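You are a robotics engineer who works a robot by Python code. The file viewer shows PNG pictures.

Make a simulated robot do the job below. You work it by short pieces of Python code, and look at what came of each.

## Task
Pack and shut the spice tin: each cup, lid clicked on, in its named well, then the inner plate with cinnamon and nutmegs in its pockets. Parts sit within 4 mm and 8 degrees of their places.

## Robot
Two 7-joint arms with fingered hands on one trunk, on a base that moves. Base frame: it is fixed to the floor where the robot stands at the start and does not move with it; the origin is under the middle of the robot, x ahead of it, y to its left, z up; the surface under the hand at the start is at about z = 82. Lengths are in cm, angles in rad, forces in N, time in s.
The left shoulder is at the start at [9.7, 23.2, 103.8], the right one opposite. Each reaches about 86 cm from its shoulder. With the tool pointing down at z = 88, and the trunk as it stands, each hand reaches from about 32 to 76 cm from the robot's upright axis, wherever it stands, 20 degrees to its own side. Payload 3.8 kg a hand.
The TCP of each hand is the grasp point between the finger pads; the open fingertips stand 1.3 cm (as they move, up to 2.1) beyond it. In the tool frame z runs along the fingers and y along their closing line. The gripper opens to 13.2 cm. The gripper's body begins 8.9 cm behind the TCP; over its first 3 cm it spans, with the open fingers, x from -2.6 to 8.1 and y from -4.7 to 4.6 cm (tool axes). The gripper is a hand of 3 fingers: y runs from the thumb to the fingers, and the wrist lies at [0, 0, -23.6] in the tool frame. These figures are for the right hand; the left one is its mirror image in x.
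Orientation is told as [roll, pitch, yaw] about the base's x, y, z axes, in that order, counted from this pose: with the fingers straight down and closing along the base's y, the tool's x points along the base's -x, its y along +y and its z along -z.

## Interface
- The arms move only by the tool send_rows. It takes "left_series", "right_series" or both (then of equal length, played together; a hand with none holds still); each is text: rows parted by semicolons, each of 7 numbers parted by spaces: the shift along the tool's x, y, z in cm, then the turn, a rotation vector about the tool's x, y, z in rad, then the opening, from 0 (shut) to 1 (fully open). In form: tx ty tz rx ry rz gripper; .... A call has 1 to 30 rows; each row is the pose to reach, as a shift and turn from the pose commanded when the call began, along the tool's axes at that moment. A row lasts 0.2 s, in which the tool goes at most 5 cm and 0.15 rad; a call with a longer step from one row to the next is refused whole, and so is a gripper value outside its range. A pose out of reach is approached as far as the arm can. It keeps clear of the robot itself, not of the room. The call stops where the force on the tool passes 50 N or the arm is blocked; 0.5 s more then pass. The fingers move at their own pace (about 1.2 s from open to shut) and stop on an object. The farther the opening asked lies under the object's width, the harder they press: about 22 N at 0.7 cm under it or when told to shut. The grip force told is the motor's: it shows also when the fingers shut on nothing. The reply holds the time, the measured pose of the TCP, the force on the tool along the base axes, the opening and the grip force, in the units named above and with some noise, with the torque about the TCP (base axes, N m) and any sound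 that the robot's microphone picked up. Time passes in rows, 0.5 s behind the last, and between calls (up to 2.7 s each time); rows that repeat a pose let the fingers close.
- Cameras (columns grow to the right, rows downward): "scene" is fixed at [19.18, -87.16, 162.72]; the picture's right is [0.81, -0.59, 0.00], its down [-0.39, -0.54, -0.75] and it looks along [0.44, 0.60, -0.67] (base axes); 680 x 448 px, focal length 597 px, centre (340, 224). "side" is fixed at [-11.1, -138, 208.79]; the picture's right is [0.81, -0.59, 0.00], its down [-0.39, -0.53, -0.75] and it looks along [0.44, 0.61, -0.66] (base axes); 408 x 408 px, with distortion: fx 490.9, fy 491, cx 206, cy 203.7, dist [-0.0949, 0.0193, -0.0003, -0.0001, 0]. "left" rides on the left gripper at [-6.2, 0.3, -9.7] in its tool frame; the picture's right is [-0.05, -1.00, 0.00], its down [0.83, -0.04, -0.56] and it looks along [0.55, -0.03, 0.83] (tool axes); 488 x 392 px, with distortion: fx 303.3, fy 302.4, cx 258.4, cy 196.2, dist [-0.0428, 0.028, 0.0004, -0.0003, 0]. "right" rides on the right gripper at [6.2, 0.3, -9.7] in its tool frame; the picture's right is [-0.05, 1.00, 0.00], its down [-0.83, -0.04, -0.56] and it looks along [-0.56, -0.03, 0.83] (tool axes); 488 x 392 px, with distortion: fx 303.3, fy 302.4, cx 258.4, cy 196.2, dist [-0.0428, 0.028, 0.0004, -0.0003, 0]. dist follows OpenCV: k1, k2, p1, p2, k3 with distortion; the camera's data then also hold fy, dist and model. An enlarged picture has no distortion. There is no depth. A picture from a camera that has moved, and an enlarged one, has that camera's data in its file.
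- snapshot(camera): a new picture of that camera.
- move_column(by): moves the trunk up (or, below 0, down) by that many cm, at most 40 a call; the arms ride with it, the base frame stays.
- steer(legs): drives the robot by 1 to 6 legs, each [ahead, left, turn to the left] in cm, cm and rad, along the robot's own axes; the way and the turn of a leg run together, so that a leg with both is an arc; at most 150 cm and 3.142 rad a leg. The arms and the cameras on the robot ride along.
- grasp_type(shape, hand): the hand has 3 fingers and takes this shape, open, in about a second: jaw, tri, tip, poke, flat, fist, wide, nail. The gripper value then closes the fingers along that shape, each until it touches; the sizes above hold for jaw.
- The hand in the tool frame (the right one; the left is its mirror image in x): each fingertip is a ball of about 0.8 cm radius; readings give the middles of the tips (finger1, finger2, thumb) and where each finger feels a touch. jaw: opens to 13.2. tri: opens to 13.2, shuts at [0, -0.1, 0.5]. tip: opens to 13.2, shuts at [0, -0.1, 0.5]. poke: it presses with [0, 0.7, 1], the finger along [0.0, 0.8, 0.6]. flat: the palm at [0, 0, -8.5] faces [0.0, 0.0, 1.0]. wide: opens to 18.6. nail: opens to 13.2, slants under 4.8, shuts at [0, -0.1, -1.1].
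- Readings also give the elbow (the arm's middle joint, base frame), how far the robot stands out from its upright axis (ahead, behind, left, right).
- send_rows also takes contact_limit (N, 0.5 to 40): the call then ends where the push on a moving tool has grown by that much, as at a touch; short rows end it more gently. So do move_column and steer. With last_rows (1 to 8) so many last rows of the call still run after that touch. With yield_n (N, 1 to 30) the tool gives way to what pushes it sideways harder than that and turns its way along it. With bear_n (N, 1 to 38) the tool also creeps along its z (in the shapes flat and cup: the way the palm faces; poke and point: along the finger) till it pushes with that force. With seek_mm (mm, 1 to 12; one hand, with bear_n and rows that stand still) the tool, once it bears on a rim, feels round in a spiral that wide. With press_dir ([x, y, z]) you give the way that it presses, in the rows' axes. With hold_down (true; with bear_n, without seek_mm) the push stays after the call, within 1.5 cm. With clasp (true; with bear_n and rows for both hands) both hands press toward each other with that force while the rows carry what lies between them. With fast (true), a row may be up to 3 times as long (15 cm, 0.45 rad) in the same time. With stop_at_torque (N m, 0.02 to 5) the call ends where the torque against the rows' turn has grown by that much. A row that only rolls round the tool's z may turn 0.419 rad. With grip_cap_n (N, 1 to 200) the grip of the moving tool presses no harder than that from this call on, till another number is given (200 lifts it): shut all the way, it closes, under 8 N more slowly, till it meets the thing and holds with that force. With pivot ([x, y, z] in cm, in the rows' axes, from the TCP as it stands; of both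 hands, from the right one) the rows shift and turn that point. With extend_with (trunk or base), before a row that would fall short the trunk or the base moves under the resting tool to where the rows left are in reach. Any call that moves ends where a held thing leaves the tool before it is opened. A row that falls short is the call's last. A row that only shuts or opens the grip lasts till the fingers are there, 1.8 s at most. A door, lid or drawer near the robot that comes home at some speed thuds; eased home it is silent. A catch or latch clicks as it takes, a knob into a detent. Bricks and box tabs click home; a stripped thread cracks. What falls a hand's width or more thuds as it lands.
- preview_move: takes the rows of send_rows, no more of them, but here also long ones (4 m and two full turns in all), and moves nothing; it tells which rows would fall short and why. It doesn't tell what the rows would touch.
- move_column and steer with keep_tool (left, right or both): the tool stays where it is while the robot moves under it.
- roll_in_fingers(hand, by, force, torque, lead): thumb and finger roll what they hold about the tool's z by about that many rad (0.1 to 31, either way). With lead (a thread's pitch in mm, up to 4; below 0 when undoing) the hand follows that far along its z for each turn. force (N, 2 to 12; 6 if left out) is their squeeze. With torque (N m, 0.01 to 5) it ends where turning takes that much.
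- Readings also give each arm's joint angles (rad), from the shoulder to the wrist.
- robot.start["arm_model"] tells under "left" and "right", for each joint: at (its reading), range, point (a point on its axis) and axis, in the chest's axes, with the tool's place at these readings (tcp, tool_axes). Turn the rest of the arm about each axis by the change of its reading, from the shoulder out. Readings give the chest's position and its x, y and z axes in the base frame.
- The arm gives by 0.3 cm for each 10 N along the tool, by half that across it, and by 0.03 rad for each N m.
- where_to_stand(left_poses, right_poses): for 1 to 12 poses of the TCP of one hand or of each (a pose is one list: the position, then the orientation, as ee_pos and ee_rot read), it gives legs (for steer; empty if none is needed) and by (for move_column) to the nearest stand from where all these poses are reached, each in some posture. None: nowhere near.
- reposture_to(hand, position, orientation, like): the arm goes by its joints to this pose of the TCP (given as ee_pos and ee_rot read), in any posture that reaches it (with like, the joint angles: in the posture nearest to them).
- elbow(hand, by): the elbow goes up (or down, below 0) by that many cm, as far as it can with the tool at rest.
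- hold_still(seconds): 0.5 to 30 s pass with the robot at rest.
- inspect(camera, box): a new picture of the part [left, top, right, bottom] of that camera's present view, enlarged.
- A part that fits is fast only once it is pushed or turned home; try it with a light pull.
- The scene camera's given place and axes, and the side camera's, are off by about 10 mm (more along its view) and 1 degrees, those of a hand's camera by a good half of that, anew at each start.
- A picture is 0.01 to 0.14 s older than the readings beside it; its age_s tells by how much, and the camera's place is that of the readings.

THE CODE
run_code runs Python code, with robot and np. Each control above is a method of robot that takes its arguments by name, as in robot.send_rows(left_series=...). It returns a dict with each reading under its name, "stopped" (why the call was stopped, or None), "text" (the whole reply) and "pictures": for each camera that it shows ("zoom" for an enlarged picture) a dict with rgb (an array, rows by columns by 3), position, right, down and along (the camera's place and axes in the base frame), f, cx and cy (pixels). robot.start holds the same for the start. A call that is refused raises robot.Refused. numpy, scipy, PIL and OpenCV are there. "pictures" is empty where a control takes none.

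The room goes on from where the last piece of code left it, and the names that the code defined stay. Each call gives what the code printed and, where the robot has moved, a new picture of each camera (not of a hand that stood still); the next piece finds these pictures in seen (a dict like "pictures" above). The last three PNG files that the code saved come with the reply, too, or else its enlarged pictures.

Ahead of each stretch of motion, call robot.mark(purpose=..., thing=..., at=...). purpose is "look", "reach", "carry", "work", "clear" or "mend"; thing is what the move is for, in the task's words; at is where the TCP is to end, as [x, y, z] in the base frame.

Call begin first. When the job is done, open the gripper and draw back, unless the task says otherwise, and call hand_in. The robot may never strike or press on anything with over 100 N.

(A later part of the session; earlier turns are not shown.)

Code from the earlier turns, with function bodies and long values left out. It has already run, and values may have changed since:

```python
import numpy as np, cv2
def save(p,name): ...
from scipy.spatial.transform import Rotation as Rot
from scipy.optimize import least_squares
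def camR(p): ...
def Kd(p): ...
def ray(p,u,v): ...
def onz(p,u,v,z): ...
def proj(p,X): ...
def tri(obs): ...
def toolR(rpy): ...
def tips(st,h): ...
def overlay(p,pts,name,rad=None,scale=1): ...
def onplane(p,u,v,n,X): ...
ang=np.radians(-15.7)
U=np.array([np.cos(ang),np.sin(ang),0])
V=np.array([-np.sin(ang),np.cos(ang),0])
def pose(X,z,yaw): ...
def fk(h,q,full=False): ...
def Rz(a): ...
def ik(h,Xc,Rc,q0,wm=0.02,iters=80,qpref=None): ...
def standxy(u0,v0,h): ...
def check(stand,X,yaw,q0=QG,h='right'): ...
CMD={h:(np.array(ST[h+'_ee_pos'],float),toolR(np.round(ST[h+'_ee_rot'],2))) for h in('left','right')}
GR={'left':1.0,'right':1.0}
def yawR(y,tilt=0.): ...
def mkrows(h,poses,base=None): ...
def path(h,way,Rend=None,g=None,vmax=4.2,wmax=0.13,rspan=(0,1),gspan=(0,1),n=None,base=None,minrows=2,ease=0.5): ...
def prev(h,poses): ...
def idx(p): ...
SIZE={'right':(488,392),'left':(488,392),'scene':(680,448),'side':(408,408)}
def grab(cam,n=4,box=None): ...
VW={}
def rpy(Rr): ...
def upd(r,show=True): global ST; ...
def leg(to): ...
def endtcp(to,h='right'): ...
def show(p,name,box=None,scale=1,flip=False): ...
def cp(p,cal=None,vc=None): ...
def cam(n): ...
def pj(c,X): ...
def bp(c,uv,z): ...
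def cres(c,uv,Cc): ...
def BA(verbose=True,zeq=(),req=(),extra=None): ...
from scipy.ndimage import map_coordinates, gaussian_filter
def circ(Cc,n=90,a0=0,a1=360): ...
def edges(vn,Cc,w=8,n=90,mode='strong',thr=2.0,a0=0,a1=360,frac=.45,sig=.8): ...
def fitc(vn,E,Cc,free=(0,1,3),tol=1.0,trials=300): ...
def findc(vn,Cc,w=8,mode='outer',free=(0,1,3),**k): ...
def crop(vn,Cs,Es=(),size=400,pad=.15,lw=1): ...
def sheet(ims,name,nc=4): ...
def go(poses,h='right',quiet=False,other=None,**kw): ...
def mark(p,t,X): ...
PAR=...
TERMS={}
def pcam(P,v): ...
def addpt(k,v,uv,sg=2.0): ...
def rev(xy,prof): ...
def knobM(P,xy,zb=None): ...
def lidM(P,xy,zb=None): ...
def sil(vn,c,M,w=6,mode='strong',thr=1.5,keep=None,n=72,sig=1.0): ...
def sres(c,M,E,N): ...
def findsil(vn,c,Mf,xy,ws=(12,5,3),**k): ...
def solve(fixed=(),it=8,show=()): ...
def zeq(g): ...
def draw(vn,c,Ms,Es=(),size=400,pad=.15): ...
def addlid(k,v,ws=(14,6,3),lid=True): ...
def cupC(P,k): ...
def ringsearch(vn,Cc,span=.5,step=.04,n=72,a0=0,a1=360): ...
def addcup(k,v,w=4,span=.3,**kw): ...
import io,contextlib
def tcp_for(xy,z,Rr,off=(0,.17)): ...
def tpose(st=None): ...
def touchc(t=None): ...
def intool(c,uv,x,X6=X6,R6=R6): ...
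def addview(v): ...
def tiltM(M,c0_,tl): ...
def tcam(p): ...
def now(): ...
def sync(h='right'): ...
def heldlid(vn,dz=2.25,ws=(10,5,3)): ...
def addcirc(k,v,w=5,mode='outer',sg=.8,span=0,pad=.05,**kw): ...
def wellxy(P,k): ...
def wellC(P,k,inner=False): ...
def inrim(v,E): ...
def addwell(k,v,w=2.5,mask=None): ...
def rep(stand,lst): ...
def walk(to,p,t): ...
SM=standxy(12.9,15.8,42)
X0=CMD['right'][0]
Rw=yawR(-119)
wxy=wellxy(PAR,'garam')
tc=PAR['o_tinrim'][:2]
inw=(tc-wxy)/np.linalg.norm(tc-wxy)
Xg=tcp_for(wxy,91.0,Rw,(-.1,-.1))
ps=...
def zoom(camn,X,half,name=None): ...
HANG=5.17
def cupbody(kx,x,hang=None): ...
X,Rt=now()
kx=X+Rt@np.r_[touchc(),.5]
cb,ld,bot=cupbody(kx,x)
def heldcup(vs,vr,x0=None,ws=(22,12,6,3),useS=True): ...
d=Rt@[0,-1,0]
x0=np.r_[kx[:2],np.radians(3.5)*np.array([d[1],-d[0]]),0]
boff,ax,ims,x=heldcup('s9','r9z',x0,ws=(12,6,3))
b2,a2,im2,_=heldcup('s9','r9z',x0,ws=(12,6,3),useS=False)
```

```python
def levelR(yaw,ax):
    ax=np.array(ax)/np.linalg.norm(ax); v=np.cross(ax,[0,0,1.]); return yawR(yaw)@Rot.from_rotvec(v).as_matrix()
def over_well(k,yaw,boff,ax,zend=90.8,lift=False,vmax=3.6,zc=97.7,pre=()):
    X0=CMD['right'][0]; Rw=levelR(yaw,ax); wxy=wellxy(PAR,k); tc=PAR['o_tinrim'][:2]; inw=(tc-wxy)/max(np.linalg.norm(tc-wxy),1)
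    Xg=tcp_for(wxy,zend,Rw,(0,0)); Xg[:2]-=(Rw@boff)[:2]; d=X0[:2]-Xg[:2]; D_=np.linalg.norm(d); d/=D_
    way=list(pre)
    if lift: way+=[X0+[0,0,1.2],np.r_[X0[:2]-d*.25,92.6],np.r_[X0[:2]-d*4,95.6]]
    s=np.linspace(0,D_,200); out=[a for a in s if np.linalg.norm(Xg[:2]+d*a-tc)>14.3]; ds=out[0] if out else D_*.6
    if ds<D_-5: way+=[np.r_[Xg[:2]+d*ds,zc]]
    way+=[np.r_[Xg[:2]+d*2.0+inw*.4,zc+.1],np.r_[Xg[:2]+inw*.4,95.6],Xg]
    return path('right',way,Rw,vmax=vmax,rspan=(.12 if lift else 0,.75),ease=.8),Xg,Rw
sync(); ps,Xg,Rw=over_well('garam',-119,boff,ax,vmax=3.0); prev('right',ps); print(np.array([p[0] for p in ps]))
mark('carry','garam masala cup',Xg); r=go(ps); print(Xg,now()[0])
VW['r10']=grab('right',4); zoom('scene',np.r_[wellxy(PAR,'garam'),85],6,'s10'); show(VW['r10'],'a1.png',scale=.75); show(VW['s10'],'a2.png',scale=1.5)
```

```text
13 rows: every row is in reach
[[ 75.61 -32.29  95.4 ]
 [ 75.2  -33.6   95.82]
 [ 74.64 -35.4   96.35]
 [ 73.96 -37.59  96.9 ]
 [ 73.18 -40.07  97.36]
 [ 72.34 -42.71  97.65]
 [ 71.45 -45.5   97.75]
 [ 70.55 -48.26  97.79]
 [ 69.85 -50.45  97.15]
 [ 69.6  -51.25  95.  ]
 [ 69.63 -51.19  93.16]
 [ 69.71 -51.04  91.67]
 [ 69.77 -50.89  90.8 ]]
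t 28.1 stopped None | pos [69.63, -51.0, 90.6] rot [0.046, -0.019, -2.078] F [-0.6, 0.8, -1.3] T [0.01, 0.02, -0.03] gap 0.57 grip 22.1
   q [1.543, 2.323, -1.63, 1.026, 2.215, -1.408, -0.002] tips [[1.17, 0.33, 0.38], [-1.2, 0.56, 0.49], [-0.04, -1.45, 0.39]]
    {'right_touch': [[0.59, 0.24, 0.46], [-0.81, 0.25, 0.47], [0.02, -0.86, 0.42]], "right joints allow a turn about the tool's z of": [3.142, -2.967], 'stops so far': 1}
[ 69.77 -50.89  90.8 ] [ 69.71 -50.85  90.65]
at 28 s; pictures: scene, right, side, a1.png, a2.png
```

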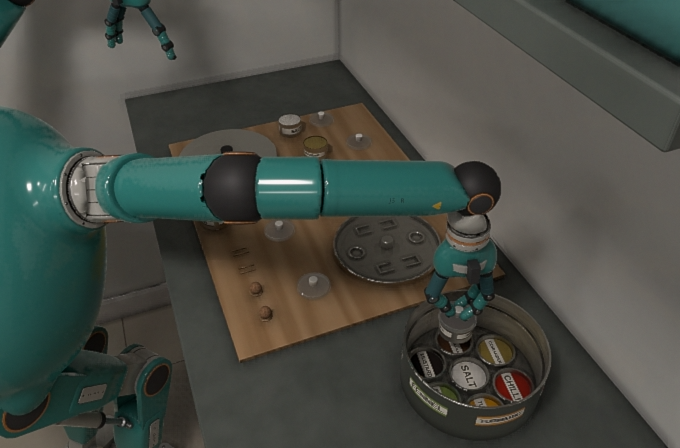

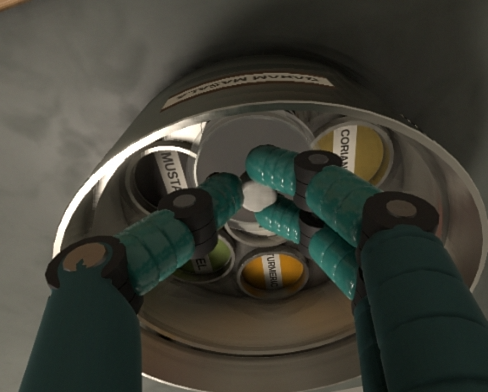

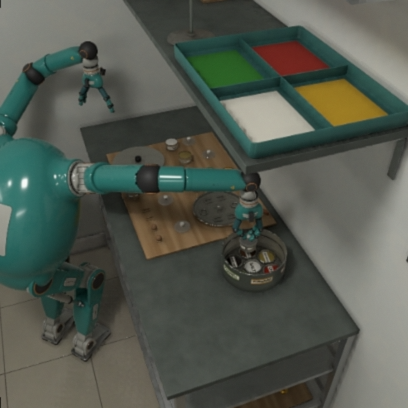

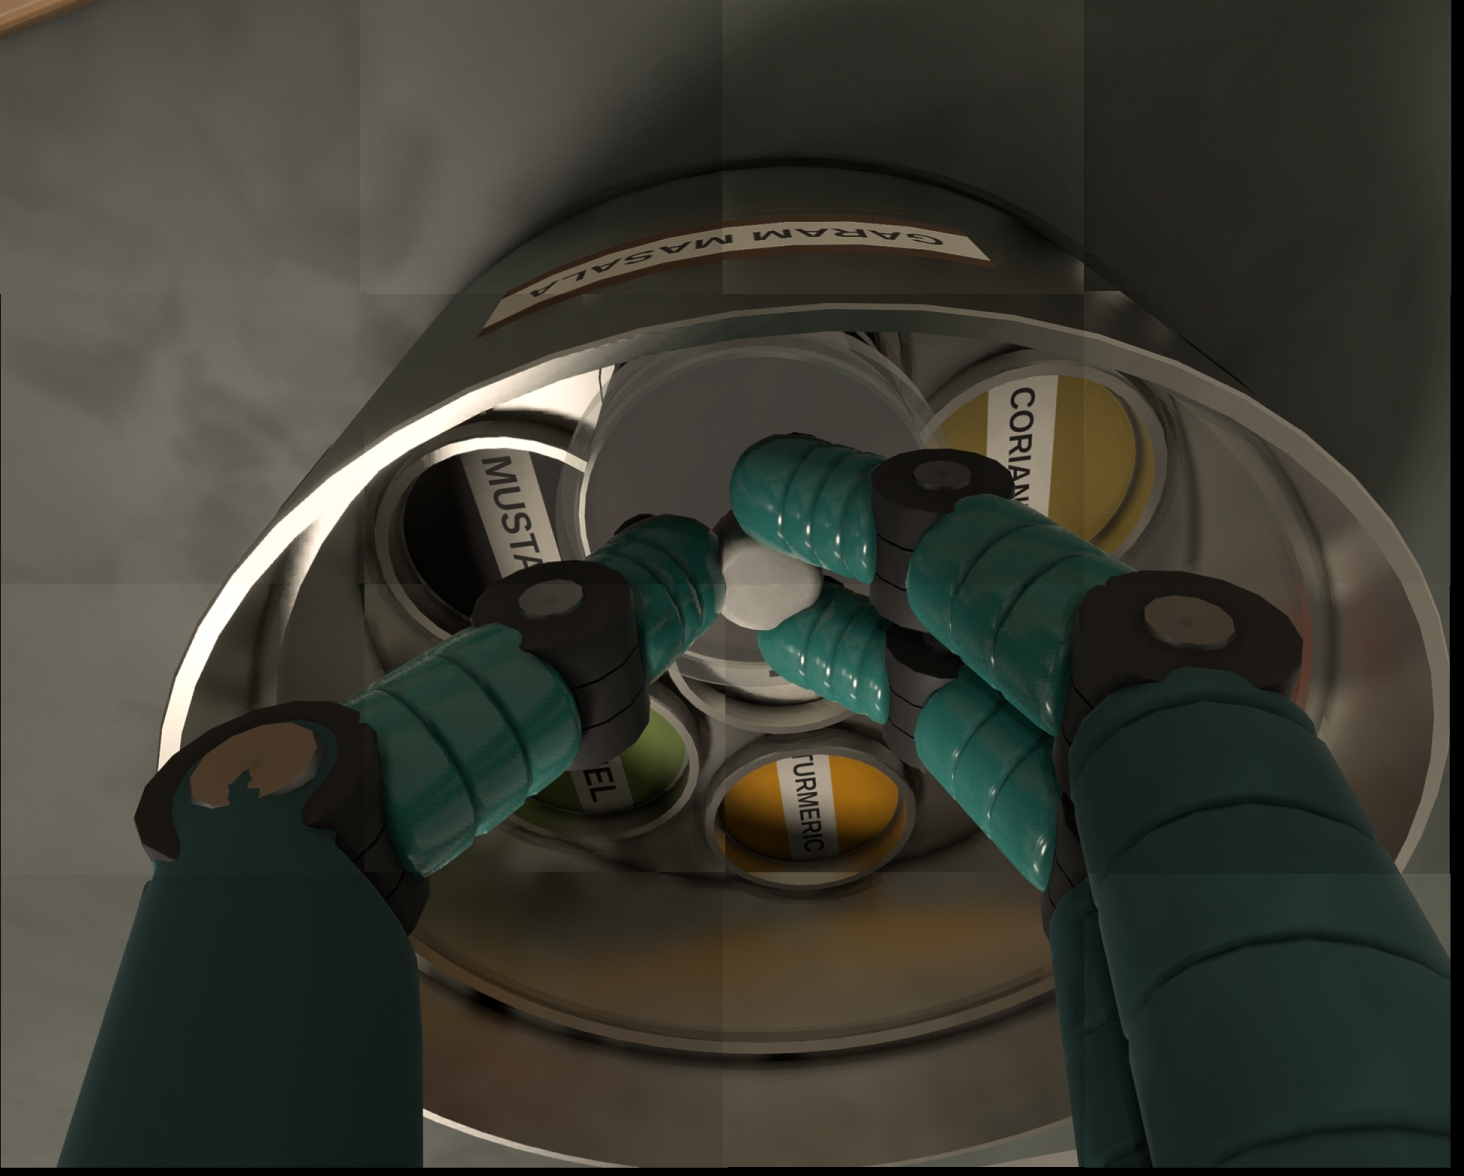

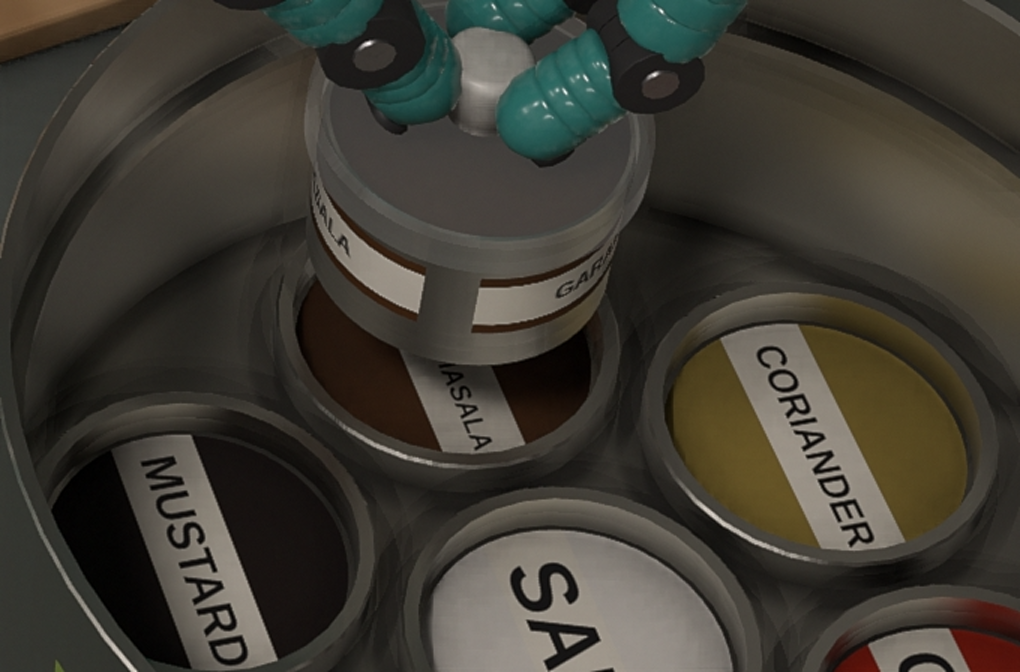

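```python
from matplotlib.path import Path as MP
```

```text
Traceback (most recent call last):
  File "code44", line 2, in <module>
    from matplotlib.path import Path as MP
ModuleNotFoundError: No module named 'matplotlib'
at 28 s; pictures: none, as the robot has not moved
```

```python
PTH=np.array([(30,1180),(140,870),(120,810),(185,710),(345,680),(460,610),(475,565),(590,545),(625,500),(710,500),(745,560),(730,630),(660,705),(645,765),(585,790),(445,885),(435,1180)],float)
PFI=np.array([(720,470),(770,420),(880,435),(1025,445),(1025,495),(1140,555),(1305,595),(1325,720),(1470,940),(1470,1180),(1055,1180),(1030,900),(900,775),(875,735),(745,655)],float)
f3=VW['r6']['f'];c3=np.array([VW['r6']['cx'],VW['r6']['cy']])
def free(vn,lid=True):
    p=VW[vn]
    def m(E):
        Q=(E-[p['cx'],p['cy']])/p['f']*f3+c3
        ok=np.array([all(cv2.pointPolygonTest(P.astype(np.float32),(float(a),float(b)),False)<0 for P in(PTH,PFI)) for a,b in Q])
        if lid: ok&=~((((Q[:,0]-757)/215)**2+((Q[:,1]-480)/220)**2)<1)
        return ok
    return m
def addrim(v,mask,w=10):
    d=addview(v); E=edges(v,PAR['o_tinrim'],w,mode='outer',frac=.3,n=180); E=E[mask(E)]
    C2,E=fitc(v,E,PAR['o_tinrim'],(0,1),tol=2.0)
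    TERMS[f'circ_tinrim_{v}']=(d+['o_tinrim'],lambda P:cres(pcam(P,v),E,P['o_tinrim'])/2.0); return E
def tinview(v,ks,rim=True):
    for w in(7,3.5):
        Es=sum([addwell(k,v,w,free(v)) for k in ks],[])
        if rim: Es.append(addrim(v,free(v),w*1.5))
        with contextlib.redirect_stdout(io.StringIO()): solve(it=2)
    solve(show=('wells','o_','v_'+v),it=2)
    return crop(v,[wellC(PAR,k,i) for k in ks for i in(0,1)]+[PAR['o_tinrim']],Es,size=1100,pad=.0)
im=tinview('r10',['coriander','mustard','fennel','turmeric','salt']); save(im,'a1.png')
def base_seen(vs,vr,boff):
    X,Rt=tcam(VW[vr]); c1=cam(vr); c0_=cp(VW[vr]); B=X+Rt@boff; B=c1[0]+c1[1].T@(c0_[1]@(B-c0_[0]))
    cs=cam(vs); r=PAR['cup'][0]; Mf=lambda xy:rev(xy,[(r-.12,B[2]),(r-.035,B[2]+.035),(r,B[2]+.12),(r,B[2]+2.5)])
    xy,E,N=findsil(vs,cs,Mf,B[:2],(10,5,3),keep=lambda Xm,p:Xm[2]<B[2]+.5,thr=1.)
    return B,xy,draw(vs,cs,[Mf(xy)],[E],size=600)
B,xy,im=base_seen('s10','r10',boff); save(im,'a2.png'); print('hand',B,'scene',xy,'well',wellxy(PAR,'garam'))
c=cam('r10'); 
for nm,uv in {'ledge dark/light':(770,1053),'ledge inner':(770,1041),'ledge low':(770,1031),'rim inner':(480,1122)}.items():
    print(nm,[(z,round(np.linalg.norm(bp(c,[np.array(uv)/.75],z)[0,:2]-PAR['o_tinrim'][:2]),2)) for z in(87.5,88,88.5,90.88)])
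c=cam('s10'); print([(z,np.linalg.norm(bp(c,np.array([(150,100),(150,80),(150,68)])/1.5,z)[:,:2]-PAR['o_tinrim'][:2],axis=1)) for z in(87.5,88,88.5)])
```

```text
cost 357.3 bad {'pv_r3': 1.9}
cal_right [ 0.03 -0.14 -0.46] [-0.22 -0.4  -0.15] sd [0.03 0.04 0.05] [0.03 0.04 0.04]
cal_scene [ 0.33  0.72 -1.19] [ 0.   -0.34 -0.82] sd [0.08 0.08 0.11] [0.03 0.04 0.04]
o_tinrim [66.869, -57.192, 90.87, 10.715] [0.04 0.03 0.06 0.01]
wells [6.763, 0.086, 83.313, 3.079, 2.811] [0.01 0.   0.06 0.   0.  ]
v_r10 [0.001, -0.009, -0.063, -0.0, 0.0, -0.001] [0.03 0.03 0.03 0.   0.   0.  ]
hand [ 69.71 -50.98  85.6 ] scene [ 69.64 -51.  ] well [ 69.74 -51.07]
ledge dark/light [(87.5, np.float64(11.37)), (88, np.float64(10.42)), (88.5, np.float64(9.47)), (90.88, np.float64(4.96))]
ledge inner [(87.5, np.float64(10.74)), (88, np.float64(9.81)), (88.5, np.float64(8.88)), (90.88, np.float64(4.49))]
ledge low [(87.5, np.float64(10.22)), (88, np.float64(9.31)), (88.5, np.float64(8.41)), (90.88, np.float64(4.12))]
rim inner [(87.5, np.float64(17.12)), (88, np.float64(16.06)), (88.5, np.float64(15.01)), (90.88, np.float64(10.16))]
[(87.5, array([10.99, 11.32, 11.53])), (88, array([10.73, 11.05, 11.25])), (88.5, array([10.48, 10.79, 10.98]))]
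at 28 s; pictures: a1.png, a2.png
```

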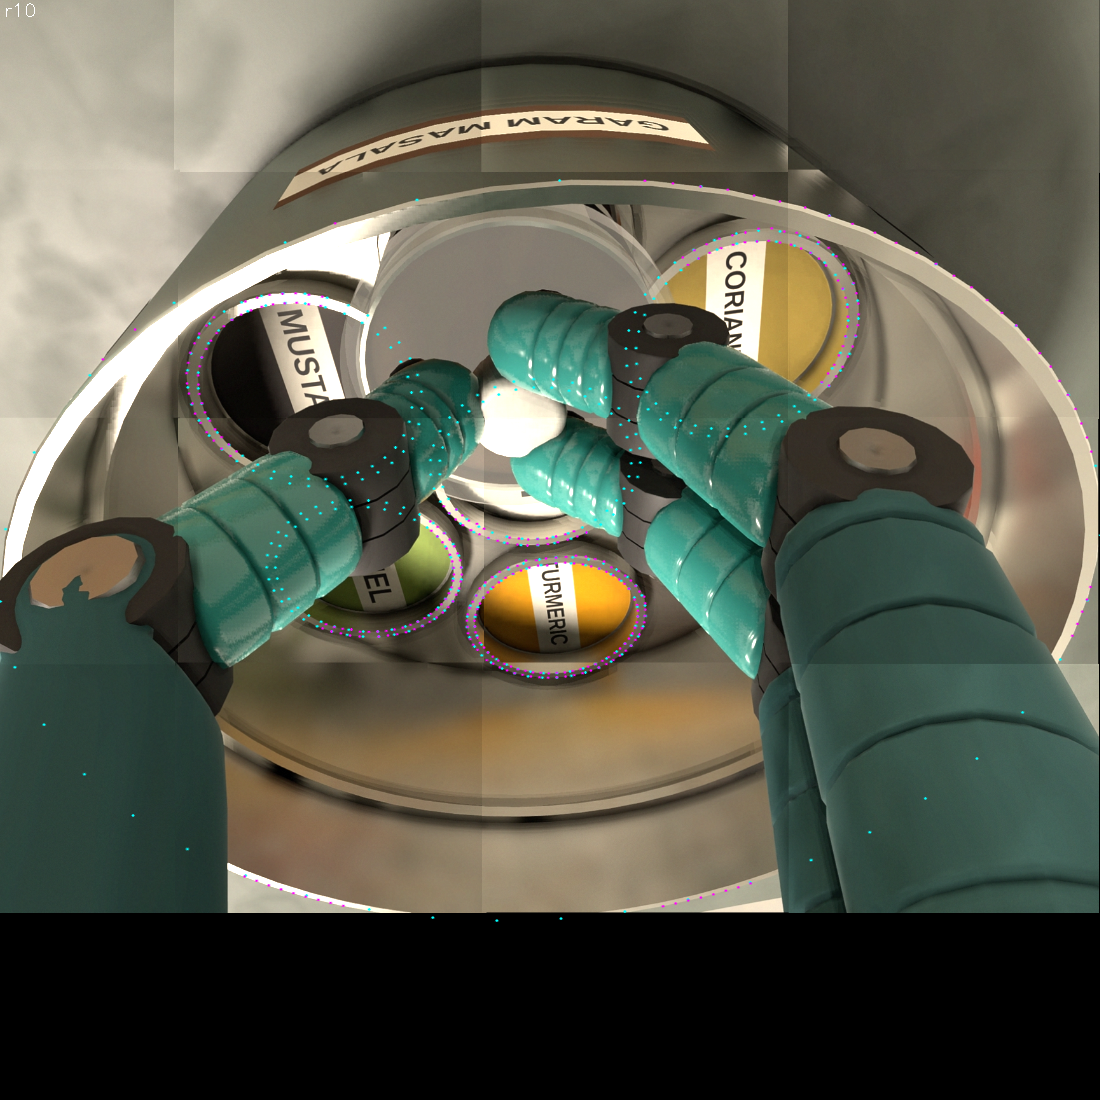

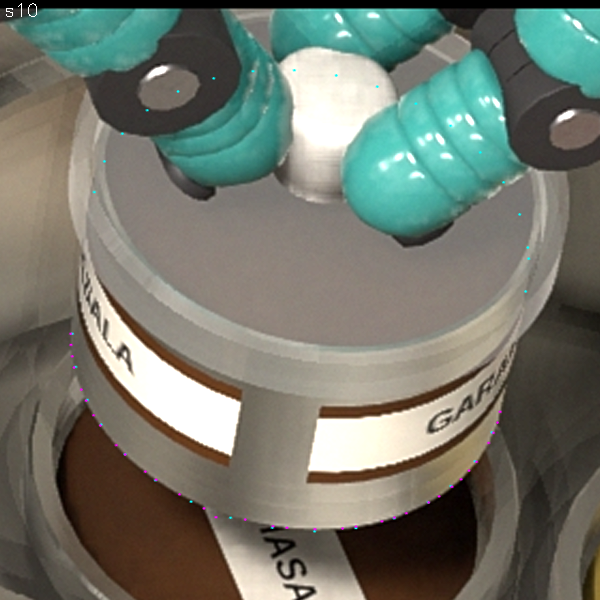

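```python
def into_well(k,corr,Rw,zend=87.4):
    sync(); X0,_=CMD['right']; wxy=wellxy(PAR,k); tc=PAR['o_tinrim'][:2]; inw=(tc-wxy)/max(np.linalg.norm(tc-wxy),1)
    xy=X0[:2]+corr; zs=[(90.1,.15),(89.6,.15),(89.2,.1),(88.8,0),(88.45,0),(88.1,0),(87.85,0),(87.6,0),(zend,0)]
    ps=[(np.r_[xy+inw*a,z],CMD['right'][1],0) for z,a in zs if z<X0[2]-.2]
    mark('carry',k+' cup',np.r_[xy,87.6]); r=go(ps,contact_limit=4); print(now()[0]); return r
r=into_well('garam',wellxy(PAR,'garam')-(B[:2]+xy)/2,Rw)
z=zoom('scene',np.r_[wellxy(PAR,'garam'),85],6); show(z,'a2.png',scale=1.5)
```

```text
t 30.6 stopped stopped in row 9 (right hand): the force on the tool changed by as much as was asked; the commanded pose now lies on the row's line, as far along as the tool got | pos [69.68, -50.94, 87.72] rot [0.046, -0.019, -2.078] F [-0.6, -1.7, 1.3] T [0.0, -0.04, 0.03] gap 0.58 grip 22.0
   q [1.571, 2.309, -1.721, 1.059, 2.239, -1.328, -0.002] tips [[1.17, 0.33, 0.38], [-1.2, 0.56, 0.49], [-0.04, -1.45, 0.39]]
    {'right_touch': [[0.72, 0.15, 0.5], [-0.76, 0.34, 0.48], [-0.04, -0.86, 0.43]], "right joints allow a turn about the tool's z of": [3.142, -2.967], 'stops so far': 1, 'stopped in row 9 (right hand)': "the force on the tool changed by as much as was asked; the commanded pose now lies on the row's line, as far along as the tool got"}
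[ 69.96 -50.85  87.74]
at 31 s; pictures: scene, right, side, a2.png
```

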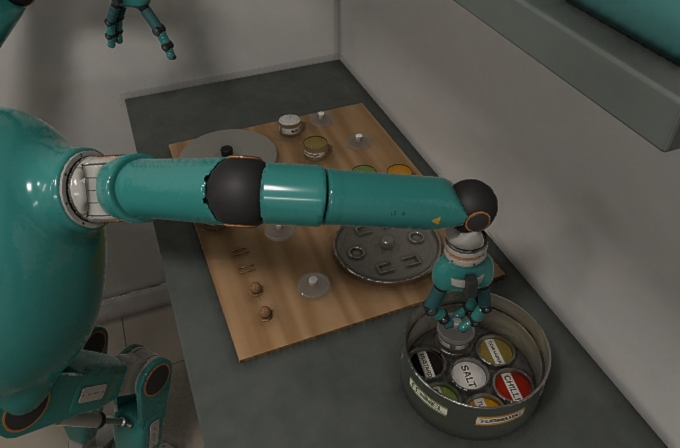

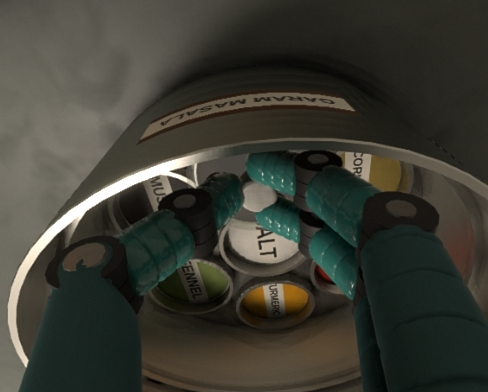

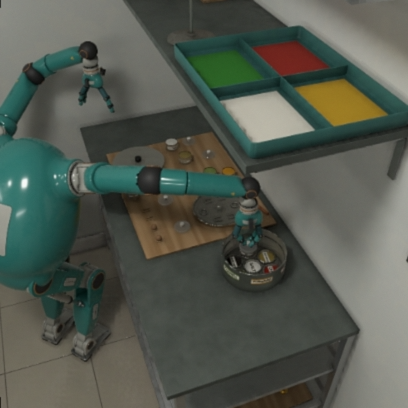

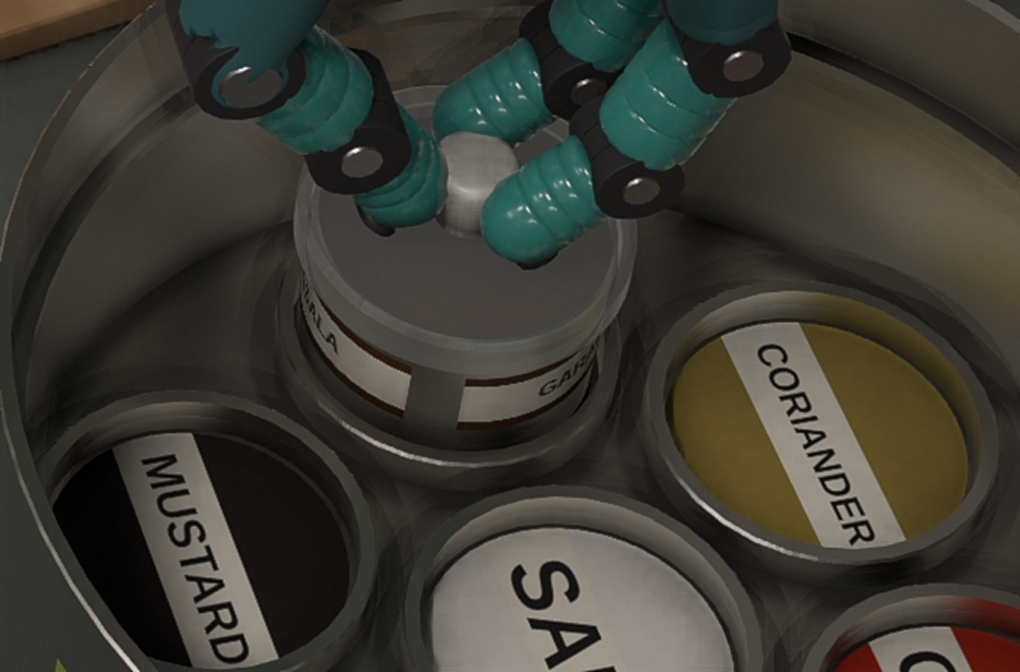

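```python
def leave_to(k,Xg,Rg,g=0.2,zc=95.0,other=None,vmax=4.4,thing='cup lid',gopen=.14):
    sync(); X0,R_=CMD['right']; wxy=wellxy(PAR,k); tc=PAR['o_tinrim'][:2]; inw=np.r_[(tc-wxy)/max(np.linalg.norm(tc-wxy),1),0]
    ps=[(X0,R_,gopen),(X0+[0,0,.8],R_,gopen),(X0+[0,0,2.4]+inw*.1,R_,gopen),(X0+[0,0,4.6]+inw*.2,R_,gopen)]
    X1=ps[-1][0]; d=Xg[:2]-X1[:2]; D_=np.linalg.norm(d); d/=D_; GR['right']=gopen
    way=[np.r_[X1[:2]+d*2.5,zc],np.r_[X1[:2]+d*min(18,D_*.5),zc+.3],np.r_[Xg[:2]-d*4,Xg[2]+3.2],Xg]
    ps+=path('right',way,Rg,g=g,vmax=vmax,base=(X1,R_),rspan=(.08,.9),ease=.45)
    r=prev('right',ps)
    if 'every row' not in r['text']: raise Exception('short')
    mark('clear',k+' cup',X1); 
    return ps
def run_leave(ps,thing,k):
    mark('clear',k+' cup',ps[4][0]); r=go(ps[:5],quiet=True)
    if r['stopped']: upd(r); return r
    mark('reach',thing,ps[-1][0]); return go(ps[5:])
Rg=yawR(-119); Xg=tcp_for(PAR['l_C'],88.6,Rg,(-.05,0))
ps=leave_to('garam',Xg,Rg); print(np.array([p[0] for p in ps]))
r=run_leave(ps,'cup lid','garam'); print(Xg,now()[0])
VW['r11']=grab('right',3); z=zoom('scene',np.r_[wellxy(PAR,'salt'),86],9,'s11'); show(z,'a2.png',scale=1.5)
save(addlid('C','r11'),'a1.png'); print(PAR['l_C'])
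```

```text
22 rows: every row is in reach
[[ 69.96 -50.85  87.74]
 [ 69.96 -50.85  88.54]
 [ 69.92 -50.94  90.14]
 [ 69.87 -51.03  92.34]
 [ 70.41 -49.76  94.29]
 [ 71.19 -47.94  95.05]
 [ 72.24 -45.45  95.15]
 [ 73.56 -42.35  95.23]
 [ 75.06 -38.8   95.28]
 [ 76.64 -35.09  95.3 ]
 [ 78.22 -31.36  95.28]
 [ 79.87 -27.45  95.18]
 [ 81.58 -23.44  94.99]
 [ 83.28 -19.42  94.72]
 [ 84.94 -15.49  94.36]
 [ 86.53 -11.75  93.93]
 [ 88.01  -8.26  93.43]
 [ 89.35  -5.1   92.87]
 [ 90.53  -2.31  92.3 ]
 [ 91.54   0.06  91.69]
 [ 92.34   1.95  90.2 ]
 [ 92.97   3.43  88.6 ]]
t 36.5 stopped None | pos [92.88, 3.19, 88.84] rot [-0.001, 0.002, -2.08] F [0.0, 0.3, 0.3] T [-0.01, 0.01, -0.02] gap 2.47 grip 0.0
   q [1.859, 1.162, -0.864, 0.908, 1.379, -1.85, 1.121] tips [[1.21, 2.11, 0.57], [-1.1, 2.06, 0.52], [-0.01, -2.22, 0.38]]
    {"right joints allow a turn about the tool's z of": [1.92, -4.014], 'stops so far': 1}
[92.97  3.43 88.6 ] [92.95  3.23 88.83]
C r11 [92.87  3.24] 39 [92.88  3.25] 60
[92.95  3.39]
at 36 s; pictures: scene, right, side, a2.png, a1.png
```

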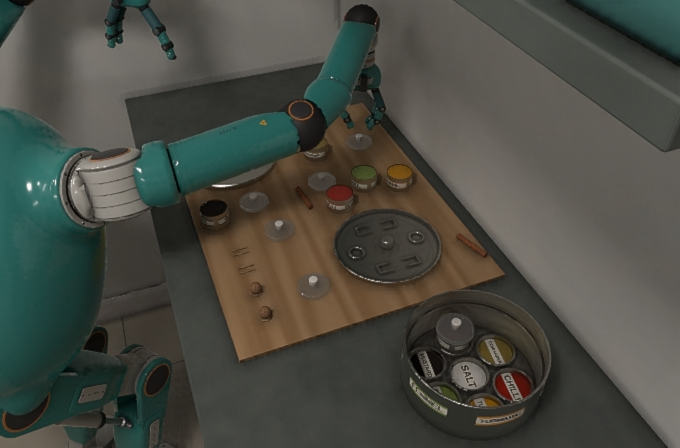

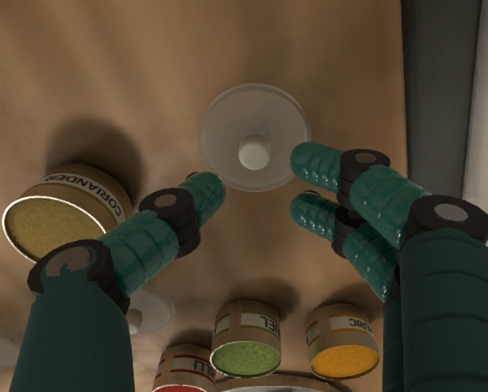

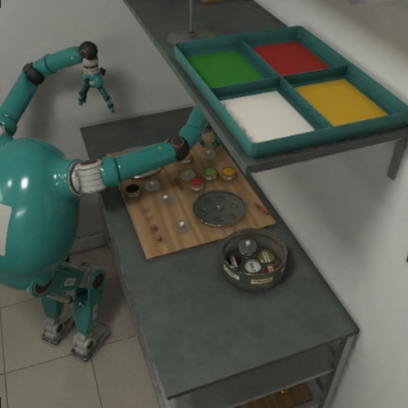

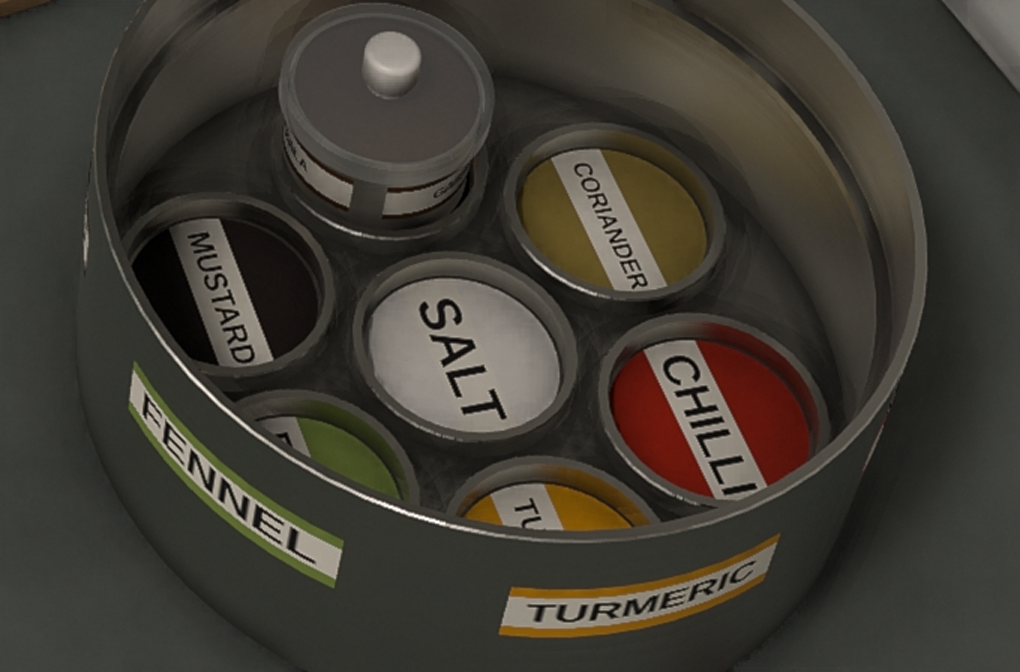

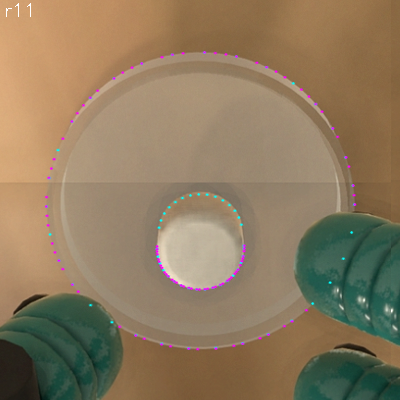

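```python
def locate_lid(v,xy,mask=True):
    c=cp(VW[v]); x=np.r_[xy,PAR['zb'][0]]
    for w in(18,8,4):
        E,N=sil(v,c,knobM(PAR,x[:2],x[2]),w,mode='dark_out',keep=lambda X,p:X[2]>x[2]+PAR['knob'][1]-.5)
        E2,N2=sil(v,c,lidM(PAR,x[:2],x[2]),min(w,8),mode='brown_out',thr=.8)
        if w==18: x[:2]=least_squares(lambda y:sres(c,knobM(PAR,y,x[2]),E,N),x[:2],loss='cauchy',f_scale=3).x; continue
        x=least_squares(lambda x:np.r_[sres(c,knobM(PAR,x[:2],x[2]),E,N),sres(c,lidM(PAR,x[:2],x[2]),E2,N2),(x[2]-PAR['zb'][0])/.1],x,loss='cauchy').x
    X,Rt=tcam(VW[v]); print('lid at',x,'in tool',Rt.T@(x-X),len(E),len(E2))
    return x,draw(v,c,[knobM(PAR,x[:2],x[2]),lidM(PAR,x[:2],x[2])],[E,E2])
locate_lid('r5',PAR['l_B']); locate_lid('r4',PAR['l_B'])
xl,im=locate_lid('r11',PAR['l_C'])
KOFF=np.array([-.11,.03])
def grip_lid(xl,Rg,dz=2.3):
    sync(); Xg=tcp_for(xl[:2],xl[2]+dz,Rg,KOFF)
    ps=path('right',[Xg],Rg,g=GR['right'],vmax=1.6,ease=1.0)+[(Xg,Rg,0.0),(Xg,Rg,0.0)]
    mark('reach','cup lid',Xg); r=go(ps); print(Xg,now()[0])
    return r['right_grip_force']>10 and len(r.get('right_touch',[]))==3 and r['right_finger_gap']>.3
def over_cup(k,Rc,zc=91.0):
    sync(); X0=CMD['right'][0]; Xg=tcp_for(PAR['c_'+k],90.5,Rc,(-.1,-.03)); d=Xg[:2]-X0[:2]; D_=np.linalg.norm(d); d/=D_
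    way=[np.r_[X0[:2]+d*.1,87.6],np.r_[X0[:2]+d*min(2.2,D_*.3),90.4],np.r_[X0[:2]+d*D_*.6,zc+.4],Xg]
    ps=path('right',way,Rc,vmax=3.4,rspan=(.1,.95),ease=.7); r=prev('right',ps)
    if 'every row' not in r['text']: raise Exception('short')
    mark('carry','cup lid',Xg); r=go(ps); print(Xg,now()[0]); return r
ok=grip_lid(xl,Rg); print(ok)
if ok:
    Rc=yawR(-135); r=over_cup('fennel',Rc); VW['r12']=grab('right',4,[122,0,366,294]); zoom('scene',np.r_[PAR['c_fennel'],87.5],5,'s12'); show(VW['r12'],'a1.png'); show(VW['s12'],'a2.png')
```

```text
lid at [100.42  13.89  83.2 ] in tool [-0.04 -0.1   2.19] 26 56
lid at [100.44  14.    83.18] in tool [-0.05 -0.2   8.27] 38 72
lid at [92.88  3.26 83.21] in tool [-0.02 -0.07  5.62] 39 62
t 39.0 stopped None | pos [92.82, 3.36, 85.42] rot [-0.001, 0.003, -2.08] F [-0.3, 0.2, 1.0] T [0.0, -0.04, 0.01] gap 0.58 grip 21.6
   q [1.782, 1.162, -0.85, 0.953, 1.382, -1.794, 1.145] tips [[1.2, 0.76, 0.41], [-1.2, 1.09, 0.5], [0.01, -1.01, 0.31]]
    {'left_mean force': [0.43, -0.01, -0.11], 'right_mean force': [-0.13, 0.17, -0.39], 'right_touch': [[0.59, 0.46, 0.36], [-0.79, 0.79, 0.57], [0.02, -0.49, 0.33]], "right joints allow a turn about the tool's z of": [1.92, -4.014], 'stops so far': 1}
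[92.91  3.37 85.51] [92.92  3.44 85.39]
True
9 rows: every row is in reach
t 41.2 stopped None | pos [83.51, -10.11, 90.5] rot [0.003, -0.002, -2.352] F [0.3, 1.2, 0.1] T [0.0, 0.03, -0.01] gap 0.59 grip 22.1
   q [1.471, 1.702, -0.693, 1.496, 1.707, -1.778, 1.491] tips [[1.2, 0.76, 0.41], [-1.2, 1.09, 0.5], [0.01, -1.01, 0.31]]
    {'right_touch': [[0.61, 0.53, 0.37], [-0.84, 0.69, 0.55], [0.02, -0.44, 0.46]], "right joints allow a turn about the tool's z of": [1.396, -4.363], 'stops so far': 1}
[83.7  -9.97 90.5 ] [83.64 -9.98 90.6 ]
at 41 s; pictures: scene, right, side, a1.png, a2.png
```

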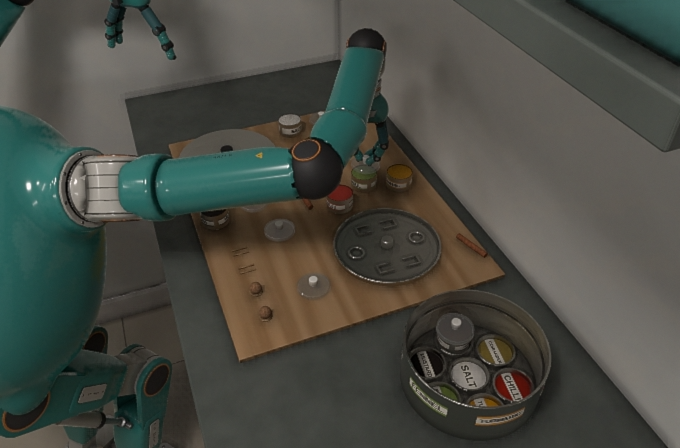

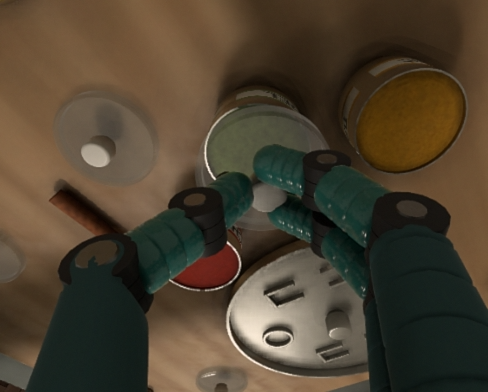

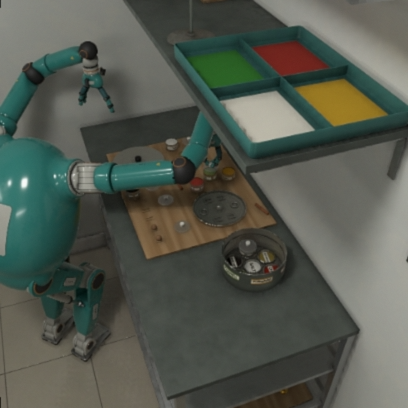

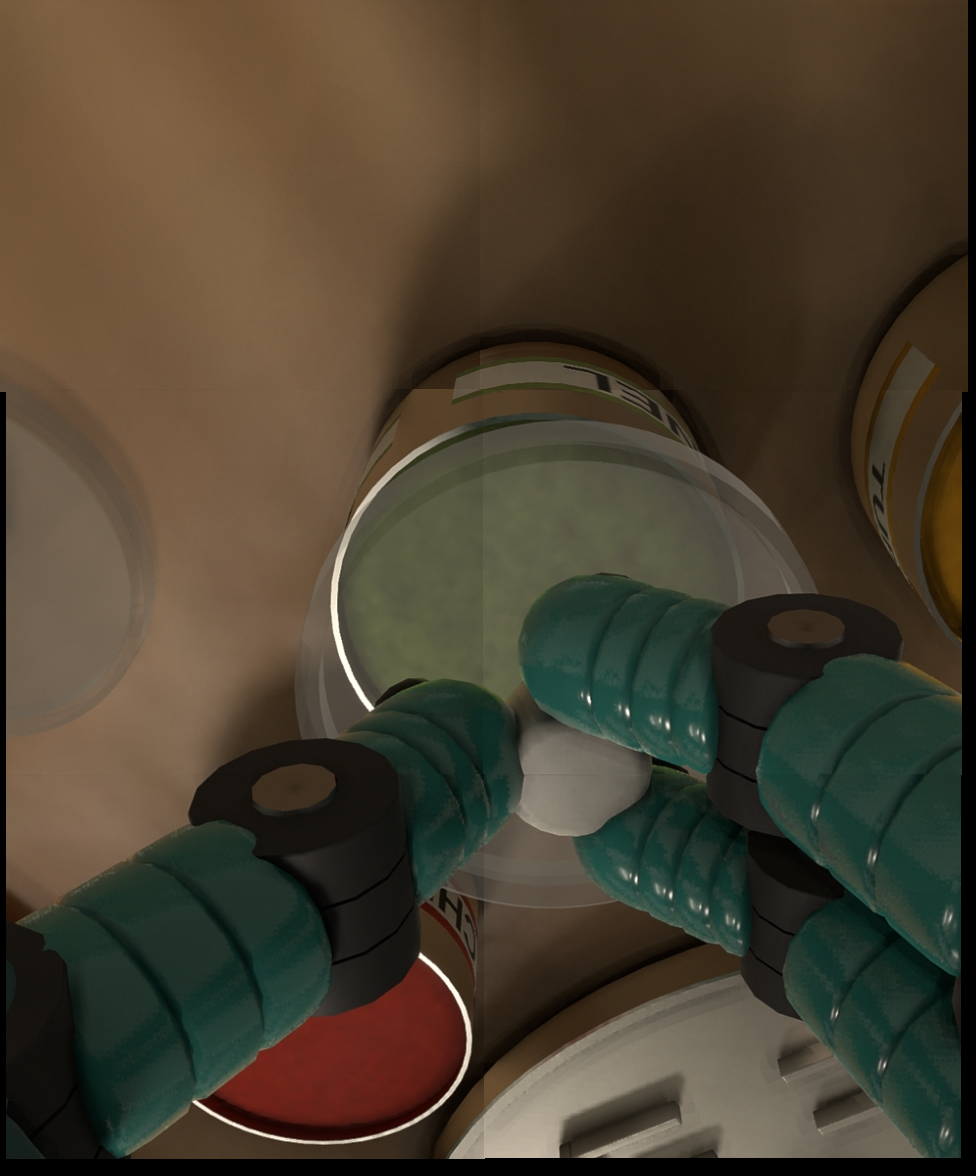

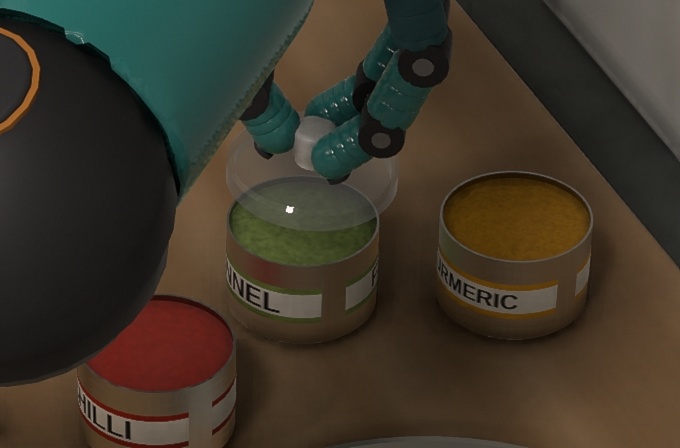

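```python
def locate_cup(v,k,span=.3):
    p=VW[v]; c=cp(p); Cc=cupC(PAR,k); m=free(v,False)
    if 'sm' not in p: p['sm']=gaussian_filter(p['rgb'].astype(np.float32),(.8,.8,0))
    im=p['sm']; ok=m(pj(c,circ(Cc,120))); ok&=np.roll(ok,3)&np.roll(ok,-3)
    def samp(D_): A=pj(c,circ(D_,120))[ok].astype(np.float32); return cv2.remap(im,A[None,:,0],A[None,:,1],cv2.INTER_LINEAR)[0]
    def score(x):
        D_=Cc+[x[0],x[1],x[2],0]; s=0
        for r0 in(0,-.1):
            s+=np.sqrt(np.linalg.norm(samp(D_+[0,0,0,r0+.025])-samp(D_+[0,0,0,r0-.025]),axis=1)).sum()
        return s
    g=np.arange(-span,span+1e-6,.02); S_=np.array([[score((a,b,0)) for b in g] for a in g]); i,j=np.unravel_index(S_.argmax(),S_.shape)
    from scipy.optimize import minimize
    o=minimize(lambda x:-score(x)+(x[2]/.05)**2*3,[g[i],g[j],0.],method='Nelder-Mead',options=dict(initial_simplex=np.array([g[i],g[j],0.])+np.vstack([np.zeros(3),np.eye(3)*.03])))
    C2=Cc+np.r_[o.x,0]; print('cup',k,C2[:3],'vs map',o.x,'contrast',round(S_.max()/np.median(S_),2))
    return C2[:3],crop(v,[C2,C2-[0,0,0,.1]],size=600)
def press_plan(v,k,Rc):
    off,x,im=heldlid(v); cxy,im2=locate_cup(v,k); X,Rt=tcam(VW[v]); Xg=np.r_[cxy[:2]-(Rc@off)[:2],X[2]-.5]; print('shift',Xg-X); sheet([cv2.resize(im,(600,600)),im2],'a1.png',2); return Xg
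Xg=press_plan('r12','fennel',Rc)
```

```text
touch centre [ 83.77 -10.32] fit [ 83.84 -10.37] tilt deg [1.66 1.24] dz 0.08 skirt centre [ 83.81 -10.32  88.43] in tool [-0.12  0.35  2.17]
cup fennel [ 83.58 -10.17  86.78] vs map [-0.03 -0.15  0.02] contrast 2.35
shift [-0.23  0.15 -0.5 ]
at 41 s; pictures: a1.png
```

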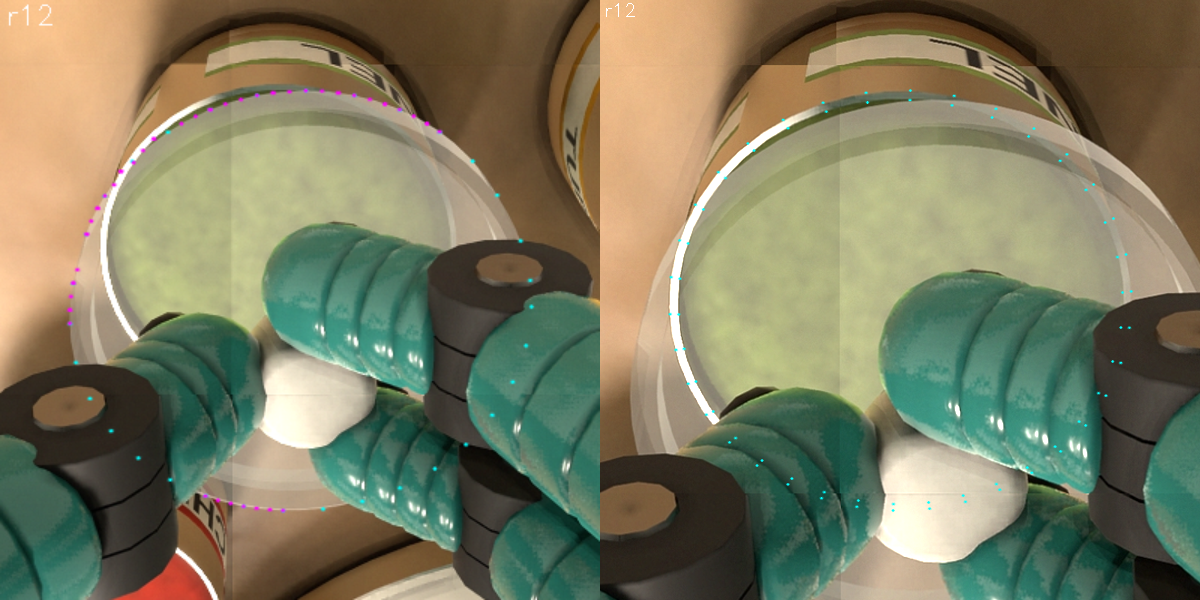

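```python
def press(k,Xg,Rc,n=15):
    sync(); X0=CMD['right'][0]; Xg=np.r_[Xg[:2],X0[2]-.1]
    mark('work',k+' cup lid',np.r_[Xg[:2],88.35]); r=go([(Xg,Rc,0)]*7,bear_n=n); X=now()[0]; print(X)
    z=zoom('scene',np.r_[PAR['c_'+k],86],4); show(z,'a2.png'); return r,X
r,Xp=press('fennel',Xg,Rc)
```

```text
t 42.8 stopped None | pos [83.31, -9.8, 88.31] rot [0.002, 0.004, -2.354] F [-0.3, 0.4, 14.7] T [-0.07, -0.01, -0.02] gap 0.58 grip 21.9
   q [1.407, 1.714, -0.7, 1.529, 1.719, -1.702, 1.497] tips [[1.22, 0.62, 0.39], [-1.24, 1.03, 0.37], [0.01, -1.01, 0.31]]
    {'left_mean force': [0.19, 0.1, -0.07], 'right_mean force': [0.08, 0.02, 6.34], 'right_touch': [[0.64, 0.49, 0.32], [-0.85, 0.76, 0.54], [-0.05, -0.58, 0.46]], "right joints allow a turn about the tool's z of": [1.396, -4.363], 'heard': 'snap', 'stops so far': 1}
[83.5  -9.81 88.34]
at 43 s; pictures: scene, right, side, a2.png
```

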